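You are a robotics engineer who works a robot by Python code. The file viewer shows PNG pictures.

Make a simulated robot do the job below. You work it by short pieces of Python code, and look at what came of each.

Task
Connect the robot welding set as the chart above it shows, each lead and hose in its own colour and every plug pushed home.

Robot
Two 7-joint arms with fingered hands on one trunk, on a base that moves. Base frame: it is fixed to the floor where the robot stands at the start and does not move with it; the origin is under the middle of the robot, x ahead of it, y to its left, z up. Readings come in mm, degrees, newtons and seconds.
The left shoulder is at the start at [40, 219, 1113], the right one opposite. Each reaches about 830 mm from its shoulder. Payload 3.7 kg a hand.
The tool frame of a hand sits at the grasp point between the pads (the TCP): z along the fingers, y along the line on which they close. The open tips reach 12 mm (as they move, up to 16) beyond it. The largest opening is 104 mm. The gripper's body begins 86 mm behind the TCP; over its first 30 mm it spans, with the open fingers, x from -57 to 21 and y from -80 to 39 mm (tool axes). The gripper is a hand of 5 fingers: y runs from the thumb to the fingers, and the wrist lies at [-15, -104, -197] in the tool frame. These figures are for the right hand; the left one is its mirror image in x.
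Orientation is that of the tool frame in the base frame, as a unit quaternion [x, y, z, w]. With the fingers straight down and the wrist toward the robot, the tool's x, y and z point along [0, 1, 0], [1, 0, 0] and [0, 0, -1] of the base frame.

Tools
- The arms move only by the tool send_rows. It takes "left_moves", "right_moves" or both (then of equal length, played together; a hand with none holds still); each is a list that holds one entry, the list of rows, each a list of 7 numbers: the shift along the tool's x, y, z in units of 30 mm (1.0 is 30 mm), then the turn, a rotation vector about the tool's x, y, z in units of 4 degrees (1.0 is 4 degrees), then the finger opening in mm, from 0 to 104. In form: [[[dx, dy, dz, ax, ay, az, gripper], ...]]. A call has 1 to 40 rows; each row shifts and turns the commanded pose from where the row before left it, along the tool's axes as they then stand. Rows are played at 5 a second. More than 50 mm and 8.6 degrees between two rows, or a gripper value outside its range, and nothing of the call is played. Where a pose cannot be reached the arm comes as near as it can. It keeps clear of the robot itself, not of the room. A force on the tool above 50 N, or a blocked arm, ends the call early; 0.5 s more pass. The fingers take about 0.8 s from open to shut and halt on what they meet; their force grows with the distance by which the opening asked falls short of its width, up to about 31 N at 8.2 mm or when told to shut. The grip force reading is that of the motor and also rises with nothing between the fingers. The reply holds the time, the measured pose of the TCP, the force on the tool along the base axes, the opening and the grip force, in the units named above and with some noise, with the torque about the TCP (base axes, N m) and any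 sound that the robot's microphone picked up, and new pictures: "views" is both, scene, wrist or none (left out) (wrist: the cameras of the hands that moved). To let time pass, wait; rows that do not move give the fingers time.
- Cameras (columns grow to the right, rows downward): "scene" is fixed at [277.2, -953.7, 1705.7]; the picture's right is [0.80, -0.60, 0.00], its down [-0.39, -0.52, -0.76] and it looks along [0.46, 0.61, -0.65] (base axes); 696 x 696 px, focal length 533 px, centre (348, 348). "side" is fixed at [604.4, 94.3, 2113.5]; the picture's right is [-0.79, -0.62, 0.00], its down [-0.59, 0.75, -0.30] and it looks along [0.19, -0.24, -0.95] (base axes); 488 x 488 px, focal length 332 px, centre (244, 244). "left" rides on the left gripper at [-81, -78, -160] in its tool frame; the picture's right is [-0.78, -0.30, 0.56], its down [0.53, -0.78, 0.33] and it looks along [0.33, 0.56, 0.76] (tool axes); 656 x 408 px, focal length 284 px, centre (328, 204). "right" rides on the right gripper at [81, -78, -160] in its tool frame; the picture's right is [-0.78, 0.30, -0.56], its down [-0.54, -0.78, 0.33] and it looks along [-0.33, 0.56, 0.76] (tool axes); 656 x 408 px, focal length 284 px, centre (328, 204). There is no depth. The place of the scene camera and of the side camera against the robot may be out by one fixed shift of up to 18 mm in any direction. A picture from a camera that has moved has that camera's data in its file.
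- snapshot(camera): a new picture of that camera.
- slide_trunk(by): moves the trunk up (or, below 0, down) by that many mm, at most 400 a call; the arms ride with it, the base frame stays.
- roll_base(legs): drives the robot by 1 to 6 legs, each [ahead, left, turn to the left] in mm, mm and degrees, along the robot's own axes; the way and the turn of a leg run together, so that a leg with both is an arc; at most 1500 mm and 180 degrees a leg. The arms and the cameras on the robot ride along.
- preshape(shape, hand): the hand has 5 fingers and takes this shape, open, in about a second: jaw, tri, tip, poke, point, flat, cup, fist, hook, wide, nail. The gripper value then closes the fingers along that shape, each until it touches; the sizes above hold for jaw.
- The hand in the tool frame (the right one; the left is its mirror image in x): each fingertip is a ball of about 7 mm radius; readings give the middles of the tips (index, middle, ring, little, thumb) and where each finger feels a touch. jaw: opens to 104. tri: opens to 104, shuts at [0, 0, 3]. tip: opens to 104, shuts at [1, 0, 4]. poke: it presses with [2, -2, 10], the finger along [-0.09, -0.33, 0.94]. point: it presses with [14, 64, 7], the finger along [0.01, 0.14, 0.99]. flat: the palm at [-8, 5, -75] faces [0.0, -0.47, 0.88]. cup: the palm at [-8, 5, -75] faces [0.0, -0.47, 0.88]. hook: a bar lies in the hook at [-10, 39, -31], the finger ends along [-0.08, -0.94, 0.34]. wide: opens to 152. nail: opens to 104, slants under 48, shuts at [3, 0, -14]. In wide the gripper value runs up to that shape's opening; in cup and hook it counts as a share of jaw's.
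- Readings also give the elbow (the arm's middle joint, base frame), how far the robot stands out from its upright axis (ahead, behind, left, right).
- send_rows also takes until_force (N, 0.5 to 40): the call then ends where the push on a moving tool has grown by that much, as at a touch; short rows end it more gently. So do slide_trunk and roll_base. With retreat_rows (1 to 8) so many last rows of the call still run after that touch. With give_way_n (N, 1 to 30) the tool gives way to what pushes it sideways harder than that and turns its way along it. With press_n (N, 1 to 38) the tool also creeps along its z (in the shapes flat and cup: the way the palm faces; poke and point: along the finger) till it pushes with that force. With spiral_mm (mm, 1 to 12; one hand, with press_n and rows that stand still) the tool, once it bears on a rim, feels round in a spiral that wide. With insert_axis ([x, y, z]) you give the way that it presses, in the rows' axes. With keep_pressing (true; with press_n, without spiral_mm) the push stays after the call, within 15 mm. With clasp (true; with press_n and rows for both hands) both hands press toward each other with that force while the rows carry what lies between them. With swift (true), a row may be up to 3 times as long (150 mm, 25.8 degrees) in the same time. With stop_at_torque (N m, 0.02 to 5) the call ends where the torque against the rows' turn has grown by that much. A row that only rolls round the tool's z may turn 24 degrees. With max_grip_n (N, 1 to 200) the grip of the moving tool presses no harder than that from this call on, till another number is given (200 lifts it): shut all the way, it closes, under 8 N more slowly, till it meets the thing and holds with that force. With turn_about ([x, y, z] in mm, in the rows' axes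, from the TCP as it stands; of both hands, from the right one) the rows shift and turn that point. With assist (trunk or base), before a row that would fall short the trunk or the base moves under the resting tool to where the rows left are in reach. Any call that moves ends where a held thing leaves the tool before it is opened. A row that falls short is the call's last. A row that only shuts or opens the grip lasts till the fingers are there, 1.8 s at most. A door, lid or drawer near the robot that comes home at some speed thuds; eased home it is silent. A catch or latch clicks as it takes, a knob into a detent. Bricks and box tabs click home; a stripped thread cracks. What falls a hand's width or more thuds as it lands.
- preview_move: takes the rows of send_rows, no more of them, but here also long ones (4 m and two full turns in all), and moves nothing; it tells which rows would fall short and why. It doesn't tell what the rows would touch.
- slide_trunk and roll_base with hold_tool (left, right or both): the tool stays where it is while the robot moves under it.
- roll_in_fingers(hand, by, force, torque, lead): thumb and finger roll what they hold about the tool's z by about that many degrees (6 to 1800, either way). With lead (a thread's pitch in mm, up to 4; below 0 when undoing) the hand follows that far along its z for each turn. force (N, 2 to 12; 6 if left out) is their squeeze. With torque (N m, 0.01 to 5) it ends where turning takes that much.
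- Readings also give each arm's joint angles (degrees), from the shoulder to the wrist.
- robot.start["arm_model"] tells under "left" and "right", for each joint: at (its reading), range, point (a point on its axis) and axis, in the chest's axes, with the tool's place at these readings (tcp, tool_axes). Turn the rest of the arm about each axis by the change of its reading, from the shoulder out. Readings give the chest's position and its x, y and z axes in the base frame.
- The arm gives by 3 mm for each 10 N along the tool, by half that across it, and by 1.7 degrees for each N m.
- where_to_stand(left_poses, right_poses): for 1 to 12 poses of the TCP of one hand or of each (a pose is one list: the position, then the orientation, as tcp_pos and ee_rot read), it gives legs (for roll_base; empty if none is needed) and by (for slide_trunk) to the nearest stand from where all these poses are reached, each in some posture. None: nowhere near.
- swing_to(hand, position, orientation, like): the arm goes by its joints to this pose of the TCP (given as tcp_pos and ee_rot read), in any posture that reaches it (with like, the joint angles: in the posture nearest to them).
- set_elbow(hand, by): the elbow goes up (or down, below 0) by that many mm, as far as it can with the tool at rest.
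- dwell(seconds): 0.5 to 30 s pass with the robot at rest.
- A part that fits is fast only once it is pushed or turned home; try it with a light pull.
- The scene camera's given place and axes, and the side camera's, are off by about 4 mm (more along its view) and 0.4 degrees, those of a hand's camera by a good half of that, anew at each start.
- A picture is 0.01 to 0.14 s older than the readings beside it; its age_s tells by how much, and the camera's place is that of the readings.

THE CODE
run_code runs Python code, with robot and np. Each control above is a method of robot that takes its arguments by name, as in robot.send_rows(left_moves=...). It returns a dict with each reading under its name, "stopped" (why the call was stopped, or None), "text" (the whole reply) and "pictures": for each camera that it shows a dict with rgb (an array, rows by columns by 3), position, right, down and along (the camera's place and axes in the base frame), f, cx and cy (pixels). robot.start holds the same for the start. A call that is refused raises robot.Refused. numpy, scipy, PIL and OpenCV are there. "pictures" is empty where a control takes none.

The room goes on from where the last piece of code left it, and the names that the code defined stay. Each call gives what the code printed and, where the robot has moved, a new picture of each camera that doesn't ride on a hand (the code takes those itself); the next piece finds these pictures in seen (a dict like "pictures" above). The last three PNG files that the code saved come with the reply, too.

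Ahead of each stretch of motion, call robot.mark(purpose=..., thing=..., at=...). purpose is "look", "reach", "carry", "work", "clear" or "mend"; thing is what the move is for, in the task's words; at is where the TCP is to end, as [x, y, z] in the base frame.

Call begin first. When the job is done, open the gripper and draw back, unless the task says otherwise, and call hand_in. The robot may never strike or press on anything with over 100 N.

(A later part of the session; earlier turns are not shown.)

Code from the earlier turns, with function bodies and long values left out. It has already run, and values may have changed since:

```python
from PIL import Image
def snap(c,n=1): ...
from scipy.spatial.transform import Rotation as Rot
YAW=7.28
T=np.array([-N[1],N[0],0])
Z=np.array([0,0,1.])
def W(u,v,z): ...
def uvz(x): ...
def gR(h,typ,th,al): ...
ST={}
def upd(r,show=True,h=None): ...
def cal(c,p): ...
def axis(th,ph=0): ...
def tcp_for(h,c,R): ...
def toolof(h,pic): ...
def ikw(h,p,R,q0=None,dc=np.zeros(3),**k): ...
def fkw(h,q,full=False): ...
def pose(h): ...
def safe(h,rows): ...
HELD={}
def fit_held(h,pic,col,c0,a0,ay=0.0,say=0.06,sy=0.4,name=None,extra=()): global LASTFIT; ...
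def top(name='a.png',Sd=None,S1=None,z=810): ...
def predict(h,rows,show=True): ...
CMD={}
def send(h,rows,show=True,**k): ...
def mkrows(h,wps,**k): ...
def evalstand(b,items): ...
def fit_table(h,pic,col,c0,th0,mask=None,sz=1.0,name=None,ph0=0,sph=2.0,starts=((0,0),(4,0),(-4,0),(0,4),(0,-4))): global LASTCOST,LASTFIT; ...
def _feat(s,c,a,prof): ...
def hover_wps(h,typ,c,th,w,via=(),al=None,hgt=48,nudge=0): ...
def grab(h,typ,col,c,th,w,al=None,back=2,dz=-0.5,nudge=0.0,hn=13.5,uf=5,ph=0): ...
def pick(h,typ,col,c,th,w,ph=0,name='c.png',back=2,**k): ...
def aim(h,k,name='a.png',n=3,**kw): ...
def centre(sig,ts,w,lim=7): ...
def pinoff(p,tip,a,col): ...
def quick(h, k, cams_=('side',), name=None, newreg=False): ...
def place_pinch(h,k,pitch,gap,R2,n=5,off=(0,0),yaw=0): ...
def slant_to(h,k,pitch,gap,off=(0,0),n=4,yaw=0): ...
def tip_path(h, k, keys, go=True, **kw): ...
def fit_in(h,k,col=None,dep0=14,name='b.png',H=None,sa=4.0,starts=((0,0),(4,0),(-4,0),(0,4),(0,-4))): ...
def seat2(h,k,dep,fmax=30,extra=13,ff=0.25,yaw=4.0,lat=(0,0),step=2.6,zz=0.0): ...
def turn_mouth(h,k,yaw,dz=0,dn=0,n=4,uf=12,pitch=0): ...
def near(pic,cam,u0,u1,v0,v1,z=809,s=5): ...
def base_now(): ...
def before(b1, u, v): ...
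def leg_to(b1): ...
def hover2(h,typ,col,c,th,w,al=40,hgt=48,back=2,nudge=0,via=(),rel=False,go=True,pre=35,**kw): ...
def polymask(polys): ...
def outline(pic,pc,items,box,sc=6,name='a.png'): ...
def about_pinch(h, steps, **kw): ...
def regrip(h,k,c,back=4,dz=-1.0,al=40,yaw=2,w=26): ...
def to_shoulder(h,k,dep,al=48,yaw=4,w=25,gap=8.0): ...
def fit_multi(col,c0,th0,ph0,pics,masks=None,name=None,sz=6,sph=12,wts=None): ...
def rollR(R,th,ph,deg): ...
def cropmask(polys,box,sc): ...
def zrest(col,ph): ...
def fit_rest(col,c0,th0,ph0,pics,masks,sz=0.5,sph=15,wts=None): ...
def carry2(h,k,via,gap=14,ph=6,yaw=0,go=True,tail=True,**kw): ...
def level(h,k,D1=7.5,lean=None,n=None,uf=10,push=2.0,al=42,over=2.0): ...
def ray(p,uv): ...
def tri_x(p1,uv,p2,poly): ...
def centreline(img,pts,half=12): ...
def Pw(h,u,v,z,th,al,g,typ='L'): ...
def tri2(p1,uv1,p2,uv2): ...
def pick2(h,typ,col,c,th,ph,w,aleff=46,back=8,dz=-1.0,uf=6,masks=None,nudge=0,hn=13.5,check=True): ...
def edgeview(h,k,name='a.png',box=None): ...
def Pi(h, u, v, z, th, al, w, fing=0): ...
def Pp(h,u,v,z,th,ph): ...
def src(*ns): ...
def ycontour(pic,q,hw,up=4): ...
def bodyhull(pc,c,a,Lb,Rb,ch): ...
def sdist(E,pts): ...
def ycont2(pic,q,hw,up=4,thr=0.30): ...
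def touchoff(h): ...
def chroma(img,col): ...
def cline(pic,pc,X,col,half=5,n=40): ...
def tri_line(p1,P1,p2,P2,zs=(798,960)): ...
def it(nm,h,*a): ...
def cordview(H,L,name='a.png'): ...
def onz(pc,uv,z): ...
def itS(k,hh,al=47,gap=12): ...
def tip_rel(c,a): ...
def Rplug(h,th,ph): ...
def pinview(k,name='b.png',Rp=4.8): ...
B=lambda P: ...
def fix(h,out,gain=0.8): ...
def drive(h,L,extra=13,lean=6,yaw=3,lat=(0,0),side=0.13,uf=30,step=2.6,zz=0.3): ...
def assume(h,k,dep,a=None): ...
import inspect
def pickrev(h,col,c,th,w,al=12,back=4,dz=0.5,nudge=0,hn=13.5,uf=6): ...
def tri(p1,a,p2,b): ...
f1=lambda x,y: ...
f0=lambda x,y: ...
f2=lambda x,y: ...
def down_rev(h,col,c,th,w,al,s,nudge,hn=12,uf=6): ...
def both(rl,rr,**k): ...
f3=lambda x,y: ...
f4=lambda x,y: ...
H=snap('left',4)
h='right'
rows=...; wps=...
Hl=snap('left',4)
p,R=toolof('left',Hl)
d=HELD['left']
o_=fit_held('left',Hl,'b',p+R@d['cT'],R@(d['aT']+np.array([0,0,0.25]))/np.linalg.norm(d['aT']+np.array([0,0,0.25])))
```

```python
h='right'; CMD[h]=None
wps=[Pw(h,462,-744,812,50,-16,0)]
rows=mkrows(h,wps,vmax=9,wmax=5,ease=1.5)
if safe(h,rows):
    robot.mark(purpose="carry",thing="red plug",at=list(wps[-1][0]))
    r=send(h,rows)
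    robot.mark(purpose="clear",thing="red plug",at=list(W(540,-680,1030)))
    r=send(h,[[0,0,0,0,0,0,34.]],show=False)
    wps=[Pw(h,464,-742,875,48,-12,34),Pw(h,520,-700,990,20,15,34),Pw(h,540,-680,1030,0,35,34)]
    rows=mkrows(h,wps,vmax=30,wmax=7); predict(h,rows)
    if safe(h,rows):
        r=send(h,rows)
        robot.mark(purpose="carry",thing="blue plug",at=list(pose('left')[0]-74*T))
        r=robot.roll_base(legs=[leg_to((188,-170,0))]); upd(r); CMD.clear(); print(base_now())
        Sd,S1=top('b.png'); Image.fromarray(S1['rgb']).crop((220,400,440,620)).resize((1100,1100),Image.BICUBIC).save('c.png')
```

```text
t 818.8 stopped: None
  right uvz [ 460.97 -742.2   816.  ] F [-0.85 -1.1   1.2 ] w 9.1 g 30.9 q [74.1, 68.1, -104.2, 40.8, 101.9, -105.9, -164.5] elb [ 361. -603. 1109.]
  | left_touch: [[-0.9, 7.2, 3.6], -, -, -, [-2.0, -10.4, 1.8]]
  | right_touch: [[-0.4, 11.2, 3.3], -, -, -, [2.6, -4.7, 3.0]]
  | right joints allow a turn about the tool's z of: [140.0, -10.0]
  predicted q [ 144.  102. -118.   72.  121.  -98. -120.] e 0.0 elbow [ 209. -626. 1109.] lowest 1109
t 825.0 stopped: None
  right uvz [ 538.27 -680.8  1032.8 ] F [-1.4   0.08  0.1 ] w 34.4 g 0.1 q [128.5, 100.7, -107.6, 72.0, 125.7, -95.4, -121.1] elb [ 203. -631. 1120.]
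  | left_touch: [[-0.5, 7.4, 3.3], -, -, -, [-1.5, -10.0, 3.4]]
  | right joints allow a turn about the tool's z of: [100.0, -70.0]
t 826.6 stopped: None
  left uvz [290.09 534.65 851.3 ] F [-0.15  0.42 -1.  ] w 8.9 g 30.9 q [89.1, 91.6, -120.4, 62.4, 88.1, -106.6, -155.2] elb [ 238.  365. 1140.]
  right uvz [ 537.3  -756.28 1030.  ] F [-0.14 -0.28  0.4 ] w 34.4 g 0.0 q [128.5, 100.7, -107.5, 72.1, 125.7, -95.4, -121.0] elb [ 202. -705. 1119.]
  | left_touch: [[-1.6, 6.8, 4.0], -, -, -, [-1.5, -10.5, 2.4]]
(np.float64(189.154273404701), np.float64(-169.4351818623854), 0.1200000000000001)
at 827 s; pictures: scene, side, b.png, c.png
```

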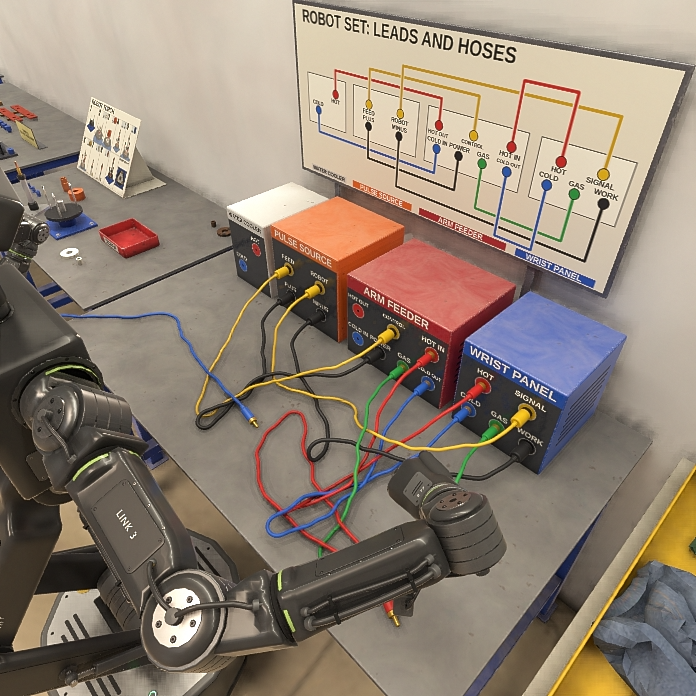

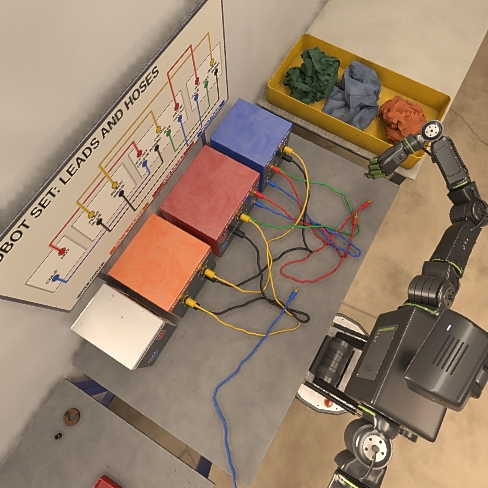

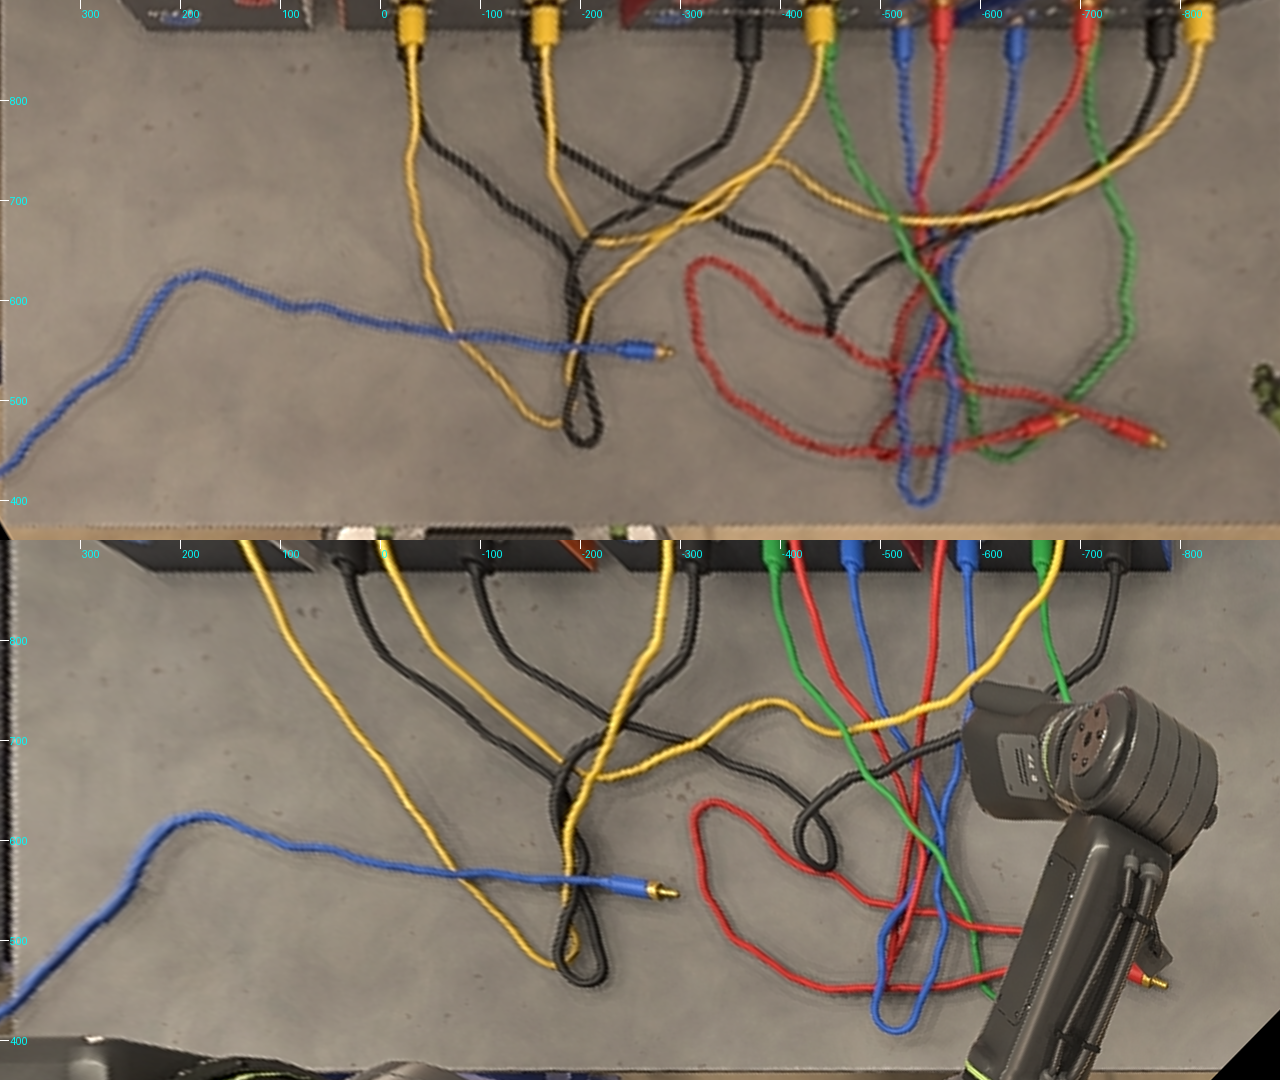

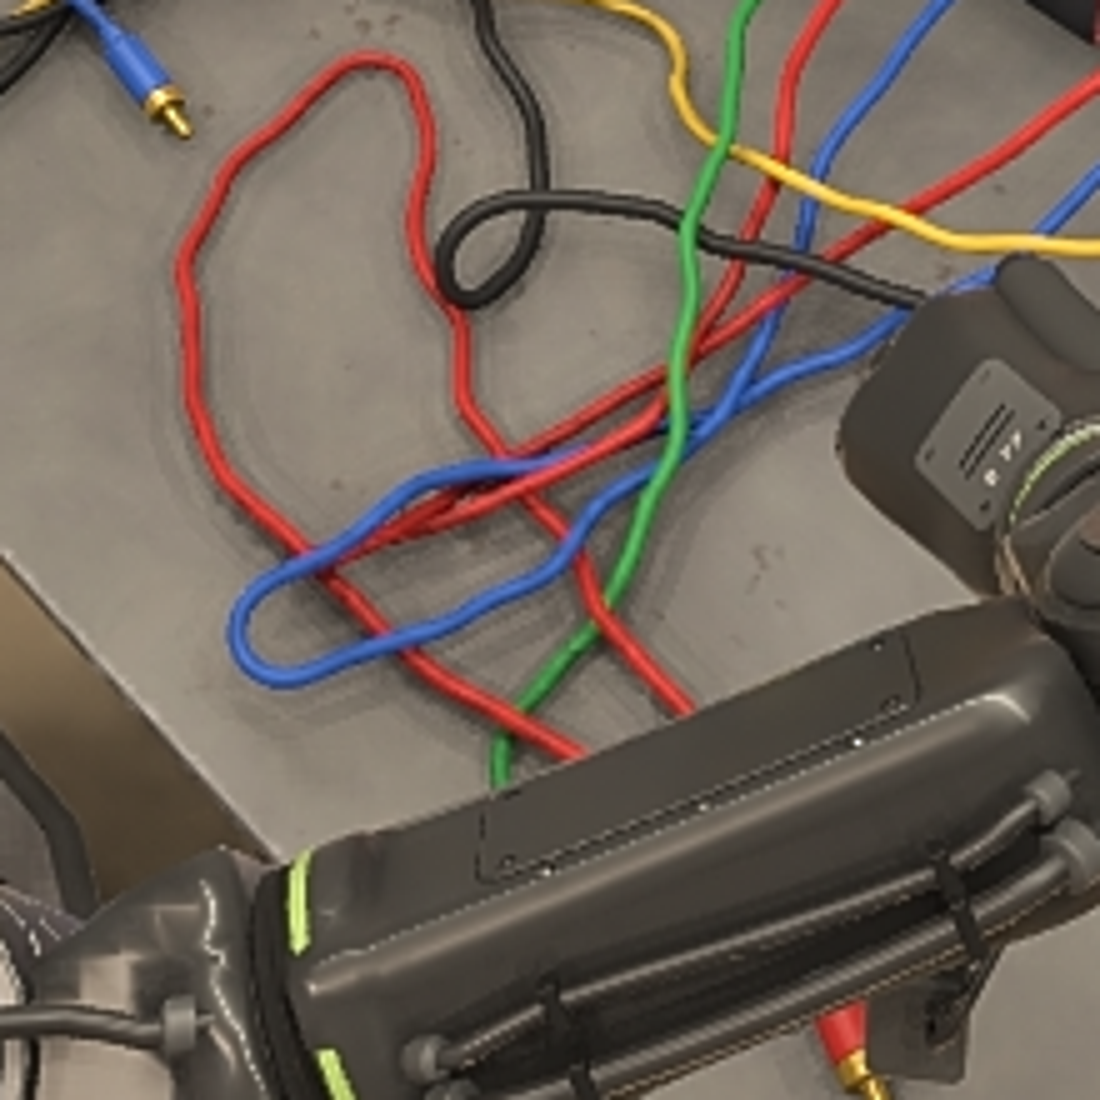

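```python
h='left'
for thE,alE,uE,vE in ((-100,-16,670,275),(-95,-16,690,280),(-88,-16,700,280)):
    CMD[h]=None
    wps=[Pw(h,330,500,1080,-50,-55,0),Pw(h,450,390,1100,-65,-55,0),Pw(h,uE-60,vE+35,940,(thE-75)/2,-32,0),Pw(h,uE,vE,850,thE,alE,0),Pw(h,uE,vE,813,thE,alE,0)]
    rows=mkrows(h,wps,vmax=32,wmax=7); predict(h,rows); s_=safe(h,rows); print(thE,len(rows),s_)
CMD.clear()
```

```text
predicted q [ -64.  145.   17.   80.  122.  -71. -169.] e 60.2 elbow [ 473.  228. 1248.] lowest 1140
PREVIEW: left hand would fall short: row 23, 24, 25, 26 (row 23: joint 1, 2 at its end (1 is at the shoulder); short by 21.0 mm and 4.0 degrees; another posture of the arm reaches the last pose; with assist the robot looks for a place from which the rows are in reach)
-100 27 False
  predicted q [ -64.  145.   16.   77.  125.  -70. -169.] e 73.6 elbow [ 473.  228. 1248.] lowest 1140
PREVIEW: left hand would fall short: row 23, 24, 25, 26, 27, 28 (row 23: joint 1, 2 at its end (1 is at the shoulder); short by 28.0 mm and 4.0 degrees; another posture of the arm reaches the last pose; with assist the robot looks for a place from which the rows are in reach)
-95 28 False
  predicted q [ -64.  145.   16.   74.  130.  -70. -166.] e 83.1 elbow [ 473.  228. 1248.] lowest 1140
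PREVIEW: left hand would fall short: row 22, 23, 24, 25, 26, 27, 28 (row 22: joint 1, 2 at its end (1 is at the shoulder); short by 19.0 mm and 2.0 degrees; the last pose is in reach with the trunk moved by -50.0 mm; with assist the robot looks for a place from which the rows are in reach)
-88 28 False
at 827 s; pictures: scene, side
```

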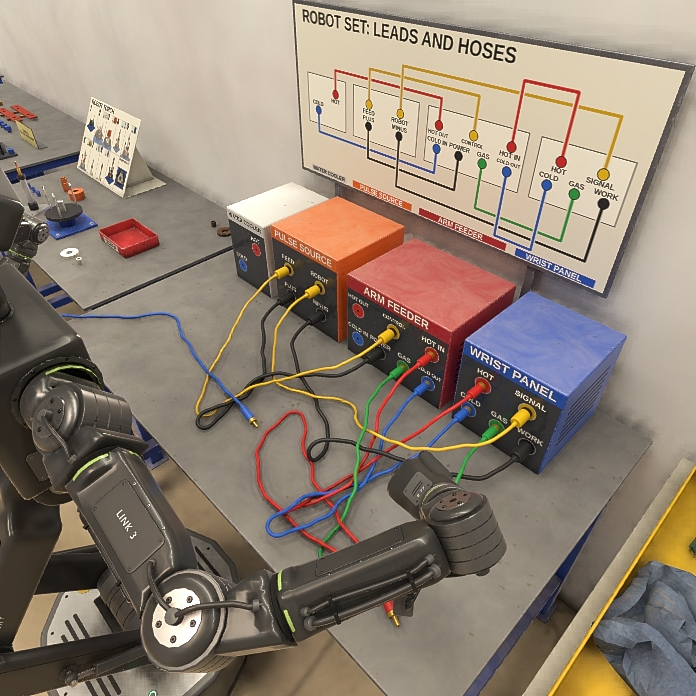

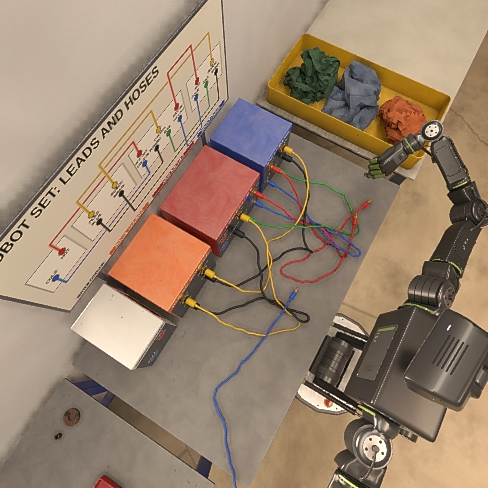

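```python
def Pr(h,u,v,z,th,al,roll,g=0):
    Rg=Rot.from_rotvec(np.radians(roll)*axis(YAW+th)).as_matrix()@gR(h,'L',YAW+th,al); return (tcp_for(h,W(u,v,z),Rg),Rg,g)
def trace(h,rows,every=4):
    p,R=pose(h); q=np.array(ST[h+'_joint angles'])
    for i,r_ in enumerate(rows):
        p=p+R@np.array(r_[:3])*30; R=R@Rot.from_rotvec(np.radians(np.array(r_[3:6])*4)).as_matrix(); q,e=ikw(h,p,R,q0=q,it=20)
        if i%every==every-1 or i==len(rows)-1: print('   ',i,uvz(p).round(),q.round(),'e%.0f'%e,uvz(fkw(h,q)[2][3]).round())
for roll in (35,):
    CMD[h]=None
    wps=[Pr(h,370,490,1040,-55,-35,roll),Pr(h,490,390,1070,-70,-35,roll),Pr(h,630,310,930,-88,-24,roll*0.7),Pr(h,675,278,850,-97,-16,12),Pr(h,678,275,815,-97,-16,8)]
    rows=mkrows(h,wps,vmax=32,wmax=7); trace(h,rows); print(roll,len(rows),safe(h,rows))
CMD.clear()
```

```text
3 [326. 514. 935.] [  73.  104.  -84.   88.   81. -112. -142.] e0 [ 176.  363. 1168.]
    7 [ 379.  478. 1033.] [  56.  109.  -54.  105.   82. -113. -131.] e0 [ 160.  355. 1209.]
    11 [ 467.  407. 1062.] [  13.  106.   -7.  109.   89. -113. -124.] e0 [ 228.  355. 1239.]
    15 [ 552.  352. 1009.] [ -28.  117.   19.  104.   97.  -97. -128.] e0 [ 314.  331. 1272.]
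    19 [631. 306. 925.] [ -54.  130.   29.   89.  105.  -83. -143.] e0 [ 410.  287. 1259.]
    23 [676. 275. 825.] [ -64.  145.   17.   78.  123.  -67. -166.] e40 [ 473.  228. 1248.]
    24 [677. 274. 818.] [ -64.  145.   16.   79.  124.  -66. -166.] e47 [ 473.  228. 1248.]
PREVIEW: left hand would fall short: row 23, 24, 25 (row 23: joint 1, 2 at its end (1 is at the shoulder); short by 16.0 mm and 3.0 degrees; another posture of the arm reaches the last pose; with assist the robot looks for a place from which the rows are in reach)
35 25 False
at 827 s; pictures: scene, side
```

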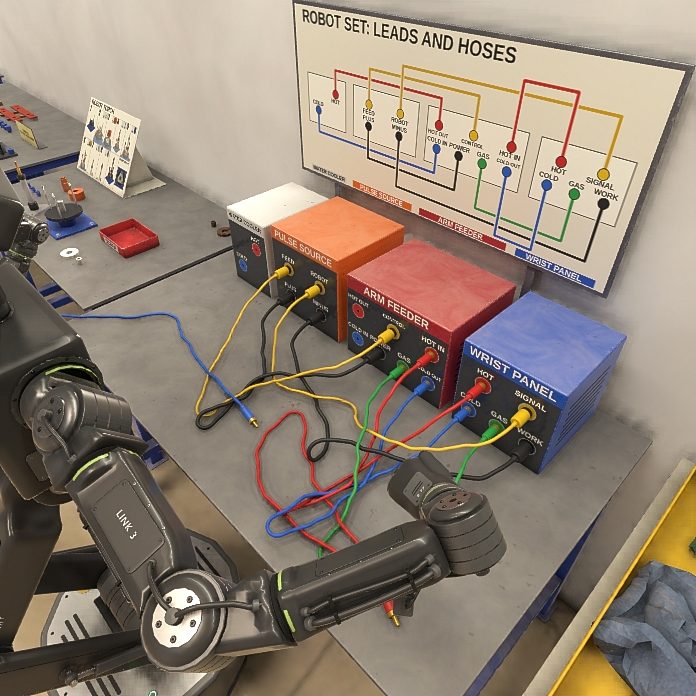

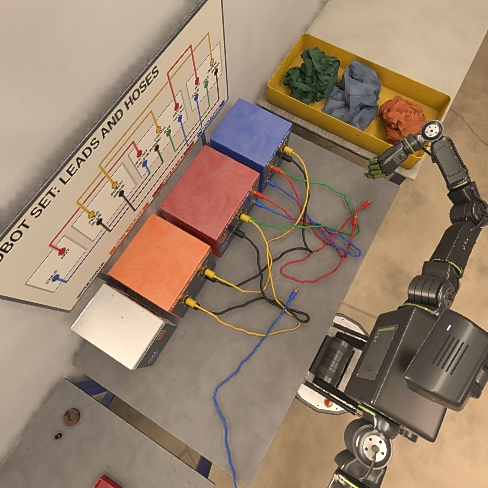

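```python
for roll,zt in ((0,1000),(15,1020)):
    CMD[h]=None
    wps=[Pr(h,460,520,885,-55,-38,roll),Pr(h,530,470,zt,-68,-48,roll),Pr(h,630,340,950,-88,-32,roll*0.7),Pr(h,672,278,850,-97,-18,roll*0.5),Pr(h,675,275,815,-97,-17,roll*0.4)]
    rows=mkrows(h,wps,vmax=32,wmax=7); trace(h,rows); print(roll,len(rows),safe(h,rows))
CMD.clear()
```

```text
3 [381. 526. 870.] [  89.   78. -120.   55.   89. -111. -154.] e0 [ 310.  357. 1139.]
    7 [480. 503. 921.] [ 100.   61. -137.   48.   94. -113. -156.] e0 [ 394.  321. 1166.]
    11 [543. 449. 989.] [ 114.   54. -145.   62.   94. -113. -151.] e21 [ 413.  301. 1216.]
    15 [614. 358. 958.] [ 111.   43. -141.   64.  102. -111. -156.] e0 [ 458.  258. 1220.]
    19 [662. 290. 874.] [  98.   35. -135.   55.  107. -103. -167.] e0 [ 494.  222. 1175.]
    22 [674. 274. 818.] [  82.   35. -110.   47.   90. -106. -170.] e2 [ 494.  218. 1107.]
PREVIEW: left hand would fall short: row 11 (row 11: joint 3, 6 at its end (1 is at the shoulder); short by 16.0 mm and 2.0 degrees; another posture of the arm reaches the last pose; with assist the robot looks for a place from which the rows are in reach)
0 23 False
    3 [384. 525. 871.] [  92.   84. -117.   65.   84. -107. -146.] e0 [ 278.  364. 1143.]
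    7 [481. 502. 929.] [ 100.   74. -116.   67.   78. -113. -141.] e0 [ 331.  351. 1159.]
    11 [ 541.  451. 1004.] [ 125.   60. -145.   73.   90. -113. -140.] e0 [ 375.  320. 1232.]
    15 [611. 362. 964.] [ 116.   51. -138.   75.   97. -106. -146.] e0 [ 423.  288. 1230.]
    19 [661. 291. 875.] [ 102.   42. -133.   66.  103.  -97. -159.] e0 [ 471.  251. 1190.]
    22 [674. 274. 818.] [  93.   36. -131.   56.  105.  -93. -166.] e0 [ 493.  226. 1150.]
15 23 True
at 827 s; pictures: scene, side
```

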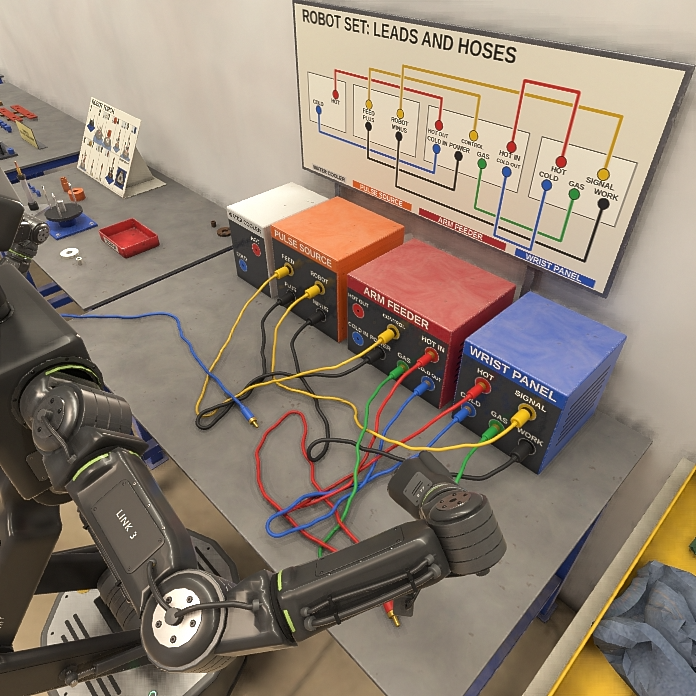

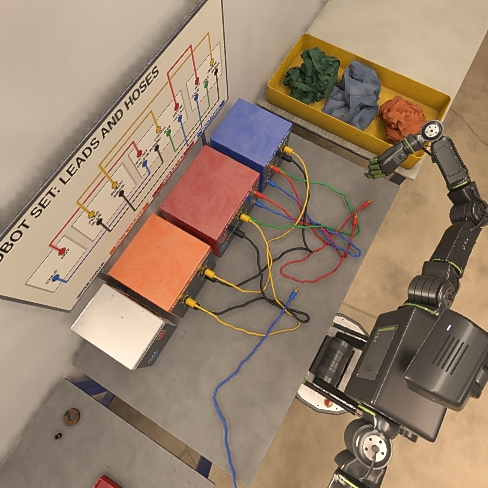

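```python
q0=np.array(ST['left_joint angles']); d=HELD['left']; d.update(cT=o_[2],aT=o_[3])
Pt=Pw(h,600,390,960,-135,-32,0)
sols=[]
for seed in ([70,50,-90,90,-80,50,-40],[60,40,-60,100,-100,60,-20],[90,60,-120,90,-60,60,-60]):
    q,e=ikw(h,Pt[0],Pt[1],q0=np.array(seed,float),it=60); print(q.round(),e,uvz(fkw(h,q)[2][3]).round()); sols.append(q)
qT=sols[2]
for s in np.linspace(0,1,11):
    p_,R_,pts=fkw(h,q0+s*(qT-q0)); a_=R_@d['aT']; cam=p_+R_@np.array([-81,-78,-160])
    print('%.1f'%s,'tcp',uvz(p_).round(),'head %.0f pitch %.0f'%(np.degrees(np.arctan2(a_[1],a_[0]))-YAW,np.degrees(np.arcsin(a_[2]))),'cam',uvz(cam).round(),'knuck',uvz(p_+R_@np.array([50,40,-60])).round(),'dist',round(float(np.linalg.norm(p_-W(552,-225,812)))))
```

```text
[  99.   76. -105.  105. -128.  111.  -11.] 0.0003499237235797791 [ 324.  353. 1159.]
[  91.   76.  -97.  105. -130.  113.  -12.] 0.04087176195665533 [ 323.  353. 1150.]
[ 124.   71. -137.  105. -120.  104.   -5.] 0.007018281544078528 [ 331.  346. 1202.]
0.0 tcp [289. 536. 850.] head 126 pitch 19 cam [ 355.  580. 1029.] knuck [314. 456. 874.] dist 806
0.1 tcp [372. 621. 855.] head 128 pitch 34 cam [ 392.  559. 1040.] knuck [377. 535. 839.] dist 866
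0.2 tcp [496. 659. 895.] head 132 pitch 37 cam [ 430.  545. 1040.] knuck [488. 584. 850.] dist 890
0.3 tcp [630. 626. 950.] head 123 pitch 31 cam [ 481.  537. 1040.] knuck [614. 564. 890.] dist 866
0.4 tcp [735. 526. 993.] head 103 pitch 26 cam [ 547.  518. 1046.] knuck [706. 475. 928.] dist 794
0.5 tcp [ 783.  393. 1003.] head 76 pitch 23 cam [ 612.  475. 1052.] knuck [733. 357. 940.] dist 686
0.6 tcp [769. 276. 975.] head 49 pitch 17 cam [ 658.  418. 1051.] knuck [698. 265. 925.] dist 570
0.7 tcp [715. 220. 924.] head 30 pitch 7 cam [ 675.  368. 1045.] knuck [632. 234. 900.] dist 487
0.8 tcp [655. 239. 884.] head 24 pitch -1 cam [ 671.  343. 1049.] knuck [571. 262. 892.] dist 481
0.9 tcp [616. 312. 891.] head 29 pitch 1 cam [ 660.  337. 1079.] knuck [534. 318. 922.] dist 546
1.0 tcp [598. 389. 962.] head 36 pitch 19 cam [ 642.  322. 1141.] knuck [518. 365. 987.] dist 634
at 827 s; pictures: none, as the robot has not moved
```

```python
S1=snap('scene',6); pS1=cal('scene',S1)
for nm,px,z in (('tray front-left',(118,254),802),('tray right',(159,243),802),('tray top',(157,235),830),('disc',(70,253),803),('disc2',(78,262),803),('stand',(62,239),802),('stand r',(97,225),802),('bench edge',(85,310),800),('bench edge2',(228,248),800),('cooler top',(226,207),1030)):
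    print(nm,onz(pS1,px,z).round())
Ps=Pr(h,320,500,915,-46,-36,8); qs,e=ikw(h,Ps[0],Ps[1],q0=q0,it=60); print(qs.round(),e)
Pt=Pw(h,735,305,885,-148,-32,0)
for seed in ([70,50,-90,90,-80,50,-40],[90,60,-120,90,-60,60,-60],[100,45,-125,80,-100,70,-20]):
    q,e=ikw(h,Pt[0],Pt[1],q0=np.array(seed,float),it=60); print(q.round(),e,uvz(fkw(h,q)[2][3]).round())
qT=q
for s in np.linspace(0,1,11):
    p_,R_,pts=fkw(h,qs+s*(qT-qs)); a_=R_@d['aT']; cam=p_+R_@np.array([-81,-78,-160])
    print('%.1f'%s,'tcp',uvz(p_).round(),'head %.0f pitch %.0f'%(np.degrees(np.arctan2(a_[1],a_[0]))-YAW,np.degrees(np.arcsin(a_[2]))),'cam',uvz(cam).round(),'knuck',uvz(p_+R_@np.array([50,40,-60])).round(),'dist',round(float(np.linalg.norm(p_-W(552,-225,812)))))
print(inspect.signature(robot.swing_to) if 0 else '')
```

```text
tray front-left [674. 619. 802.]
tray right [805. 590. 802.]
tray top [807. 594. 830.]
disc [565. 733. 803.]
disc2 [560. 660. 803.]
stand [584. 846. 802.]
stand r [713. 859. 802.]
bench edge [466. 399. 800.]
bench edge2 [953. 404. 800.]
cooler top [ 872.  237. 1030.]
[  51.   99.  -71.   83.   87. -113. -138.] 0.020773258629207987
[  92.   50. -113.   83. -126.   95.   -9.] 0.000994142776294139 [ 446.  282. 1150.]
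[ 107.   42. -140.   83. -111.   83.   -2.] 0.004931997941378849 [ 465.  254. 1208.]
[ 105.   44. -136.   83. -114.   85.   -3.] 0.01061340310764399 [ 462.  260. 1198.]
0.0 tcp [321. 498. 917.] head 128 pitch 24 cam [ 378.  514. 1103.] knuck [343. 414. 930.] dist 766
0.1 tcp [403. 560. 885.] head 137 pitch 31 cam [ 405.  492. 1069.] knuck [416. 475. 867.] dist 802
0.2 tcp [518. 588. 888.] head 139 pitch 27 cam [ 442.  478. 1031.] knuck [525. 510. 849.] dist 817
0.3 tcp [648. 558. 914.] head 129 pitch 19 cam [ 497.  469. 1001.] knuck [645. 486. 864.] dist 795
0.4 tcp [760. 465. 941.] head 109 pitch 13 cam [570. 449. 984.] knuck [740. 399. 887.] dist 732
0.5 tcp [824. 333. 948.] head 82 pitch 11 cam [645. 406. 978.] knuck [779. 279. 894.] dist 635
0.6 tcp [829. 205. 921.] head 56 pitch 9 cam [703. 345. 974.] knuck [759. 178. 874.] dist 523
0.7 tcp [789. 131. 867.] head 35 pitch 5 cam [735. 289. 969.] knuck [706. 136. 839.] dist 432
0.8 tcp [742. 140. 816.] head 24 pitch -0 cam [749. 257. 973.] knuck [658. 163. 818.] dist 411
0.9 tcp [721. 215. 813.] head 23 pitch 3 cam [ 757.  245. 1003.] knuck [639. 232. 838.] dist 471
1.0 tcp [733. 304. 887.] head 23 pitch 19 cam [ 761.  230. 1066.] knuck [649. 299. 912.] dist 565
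at 827 s; pictures: none, as the robot has not moved
```

```python
qT=sols[2]; CMD[h]=None
p0,R0=pose(h); pf0,Rf0,_=fkw(h,q0); dp=p0-pf0
wps=[]
for s in np.arange(0.05,0.651,0.05):
    p_,R_,_=fkw(h,q0+s*(qT-q0)); wps.append((p_+dp,R_,0))
wps+=[Pw(h,738,285,900,-150,-22,0),Pw(h,738,295,845,-154,-15,0)]
rows=mkrows(h,wps,vmax=40,wmax=7.6); trace(h,rows,3); print(len(rows),robot.preview_move(left_moves=[rows[:40]])['text'][:600])
```

```text
2 [321. 573. 849.] [  90.   91. -119.   65.   79.  -98. -149.] e0 [ 240.  368. 1140.]
    5 [383. 623. 859.] [  90.   90. -119.   68.   65.  -85. -139.] e0 [ 248.  367. 1141.]
    8 [465. 652. 885.] [  91.   88. -118.   71.   51.  -71. -129.] e0 [ 255.  367. 1141.]
    11 [558. 650. 921.] [  92.   87. -117.   74.   37.  -56. -119.] e0 [ 262.  366. 1142.]
    14 [651. 610. 959.] [  92.   86. -116.   77.   23.  -41. -110.] e0 [ 269.  365. 1143.]
    17 [728. 533. 991.] [  92.   84. -114.   80.    9.  -25. -101.] e0 [ 277.  364. 1144.]
    20 [ 775.  431. 1004.] [  94.   83. -115.   83.    7.   -8. -103.] e0 [ 285.  363. 1146.]
    23 [782. 324. 992.] [ 120.   78. -145.   86.   -7.    9.  -90.] e0 [ 303.  358. 1175.]
    26 [752. 245. 956.] [ 122.   76. -145.   90.  -38.   26.  -63.] e0 [ 311.  355. 1183.]
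    29 [744. 248. 940.] [ 126.   70. -145.   91.  -72.   39.  -34.] e0 [ 333.  345. 1207.]
    32 [741. 261. 927.] [ 125.   60. -145.   90.  -87.   54.  -20.] e0 [ 377.  318. 1235.]
    35 [739. 274. 914.] [ 119.   47. -145.   85.  -93.   68.  -15.] e0 [ 431.  275. 1246.]
    38 [737. 288. 886.] [ 110.   37. -145.   76.  -96.   79.  -18.] e0 [ 479.  231. 1224.]
    40 [737. 295. 848.] [ 104.   36. -144.   70.  -95.   76.  -25.] e0 [ 487.  228. 1199.]
41 every row is in reach
left fingertips at the last pose, as now bent (base frame): [[690.0, 396.0, 851.0], [675.0, 371.0, 909.0], [661.0, 360.0, 911.0], [651.0, 351.0, 912.0], [704.0, 377.0, 853.0]]
at 827 s; pictures: scene, side
```

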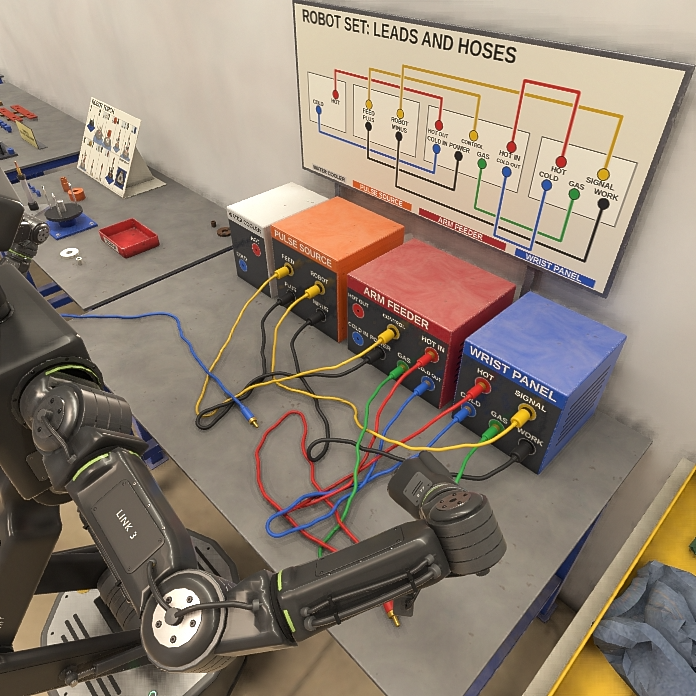

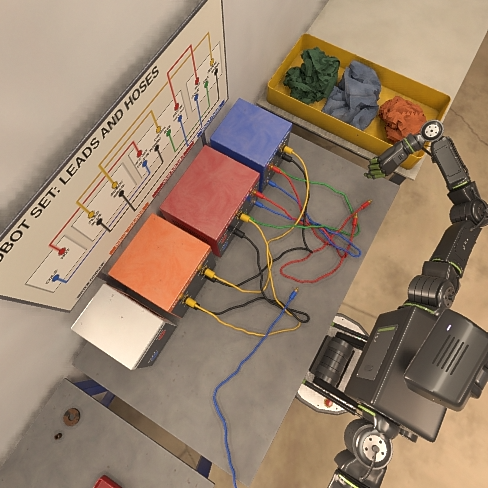

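```python
CMD[h]=None; wps=[]
for s in np.arange(0.05,0.651,0.05):
    p_,R_,_=fkw(h,q0+s*(qT-q0)); b_=np.interp(s,[0,0.1,0.2,0.4],[0,1,1,0]); wps.append((p_+dp+b_*(24*Z-10*T),R_,0))
wps+=[Pw(h,738,285,900,-150,-22,0),Pw(h,738,295,845,-154,-15,0)]
rows=mkrows(h,wps,vmax=42,wmax=7.9); predict(h,rows); print(len(rows))
if safe(h,rows):
    robot.mark(purpose="carry",thing="blue plug",at=list(wps[-1][0]-33*Z))
    r=send(h,rows); Sd,S1=top('b.png'); Hl=snap(h,4); Image.fromarray(Hl['rgb']).save('a.png')
```

```text
predicted q [ 104.   36. -144.   70.  -95.   76.  -25.] e 0.0 elbow [ 487.  228. 1199.] lowest 1140
39
t 835.4 stopped: None
  left uvz [737.26 297.67 843.6 ] F [-0.17  0.22  0.6 ] w 8.7 g 31.6 q [95.9, 42.5, -125.7, 69.4, -107.5, 85.2, -27.4] elb [ 470.  252. 1160.]
  | left_touch: [[-1.0, 6.4, 4.3], -, -, -, [-0.7, -9.9, 2.8]]
  | left joints allow a turn about the tool's z of: [120.0, -60.0]
at 835 s; pictures: scene, side, b.png, a.png
```

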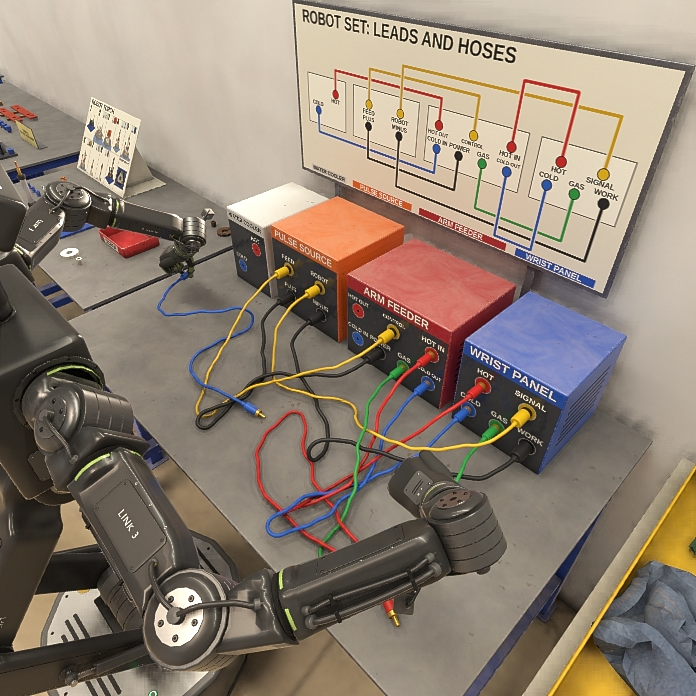

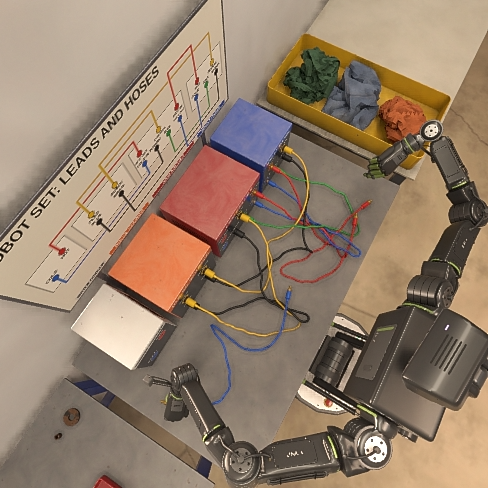

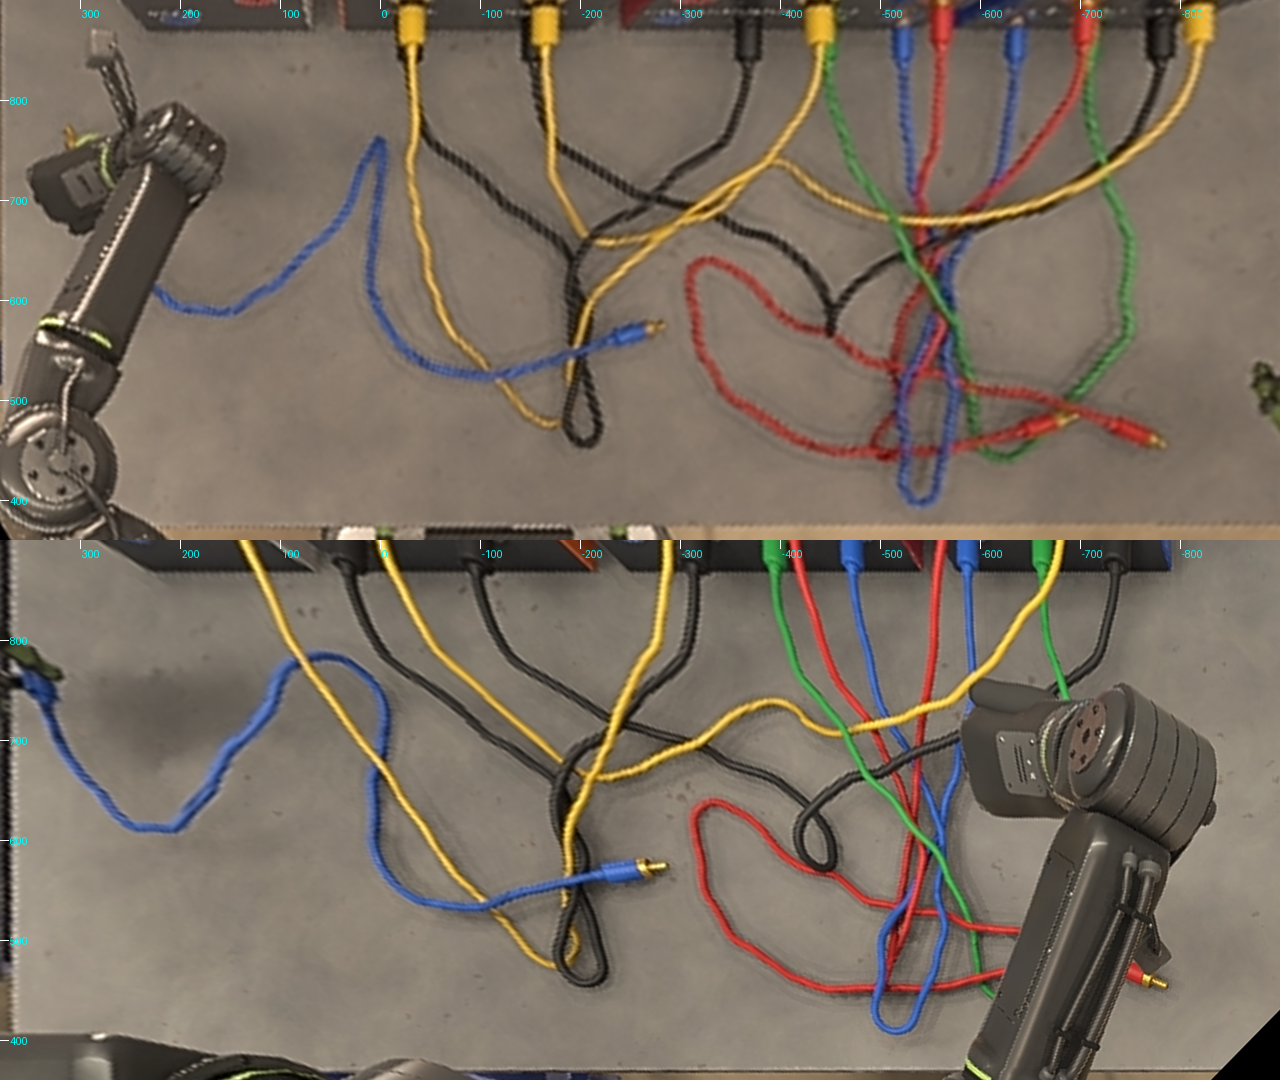

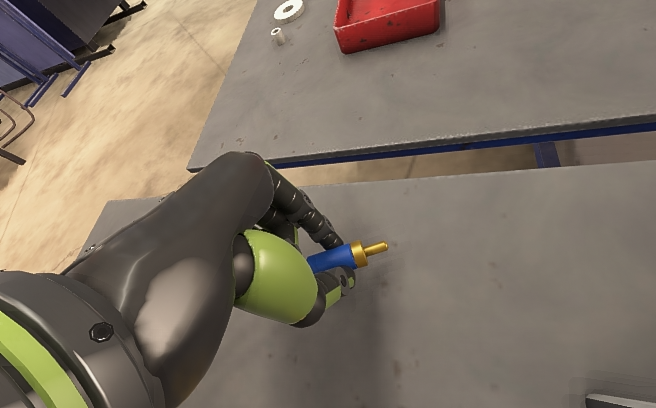

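```python
CMD[h]=None
wps=[Pw(h,728,272,826,-142,-14,0),Pw(h,725,268,811,-140,-13,0)]
rows=mkrows(h,wps,vmax=10,wmax=5,ease=1.5)
if safe(h,rows):
    robot.mark(purpose="carry",thing="blue plug",at=list(wps[-1][0]))
    r=send(h,rows)
    robot.mark(purpose="clear",thing="blue plug",at=list(pose(h)[0]+70*Z))
    r=send(h,[[0,0,0,0,0,0,24.],[0,0,0,0,0,0,38.]],show=False)
    wps=[Pw(h,725,268,850,-138,-11,38),Pw(h,715,268,900,-110,-2,38)]
    rows=mkrows(h,wps,vmax=22,wmax=7.5); r=send(h,rows)
    Hl=snap(h,5); Sd,S1=top('b.png'); Image.fromarray(Hl['rgb']).save('a.png')
```

```text
t 837.2 stopped: None
  left uvz [723.44 267.58 813.5 ] F [-0.26  0.34 -0.1 ] w 8.7 g 31.1 q [90.2, 36.6, -122.6, 61.9, -99.9, 90.8, -18.1] elb [ 491.  224. 1140.]
  | left_touch: [[-1.9, 6.9, 3.8], -, -, -, [-0.9, -10.0, 3.0]]
  | left joints allow a turn about the tool's z of: [140.0, -90.0]
t 840.8 stopped: None
  left uvz [714.61 267.91 904.4 ] F [-0.62  0.68  0.6 ] w 39.0 g 0.0 q [91.8, 29.3, -115.2, 30.6, -83.0, 113.2, -22.4] elb [ 515.  191. 1148.]
  | left joints allow a turn about the tool's z of: [170.0, -10.0]
at 841 s; pictures: scene, side, b.png, a.png
```

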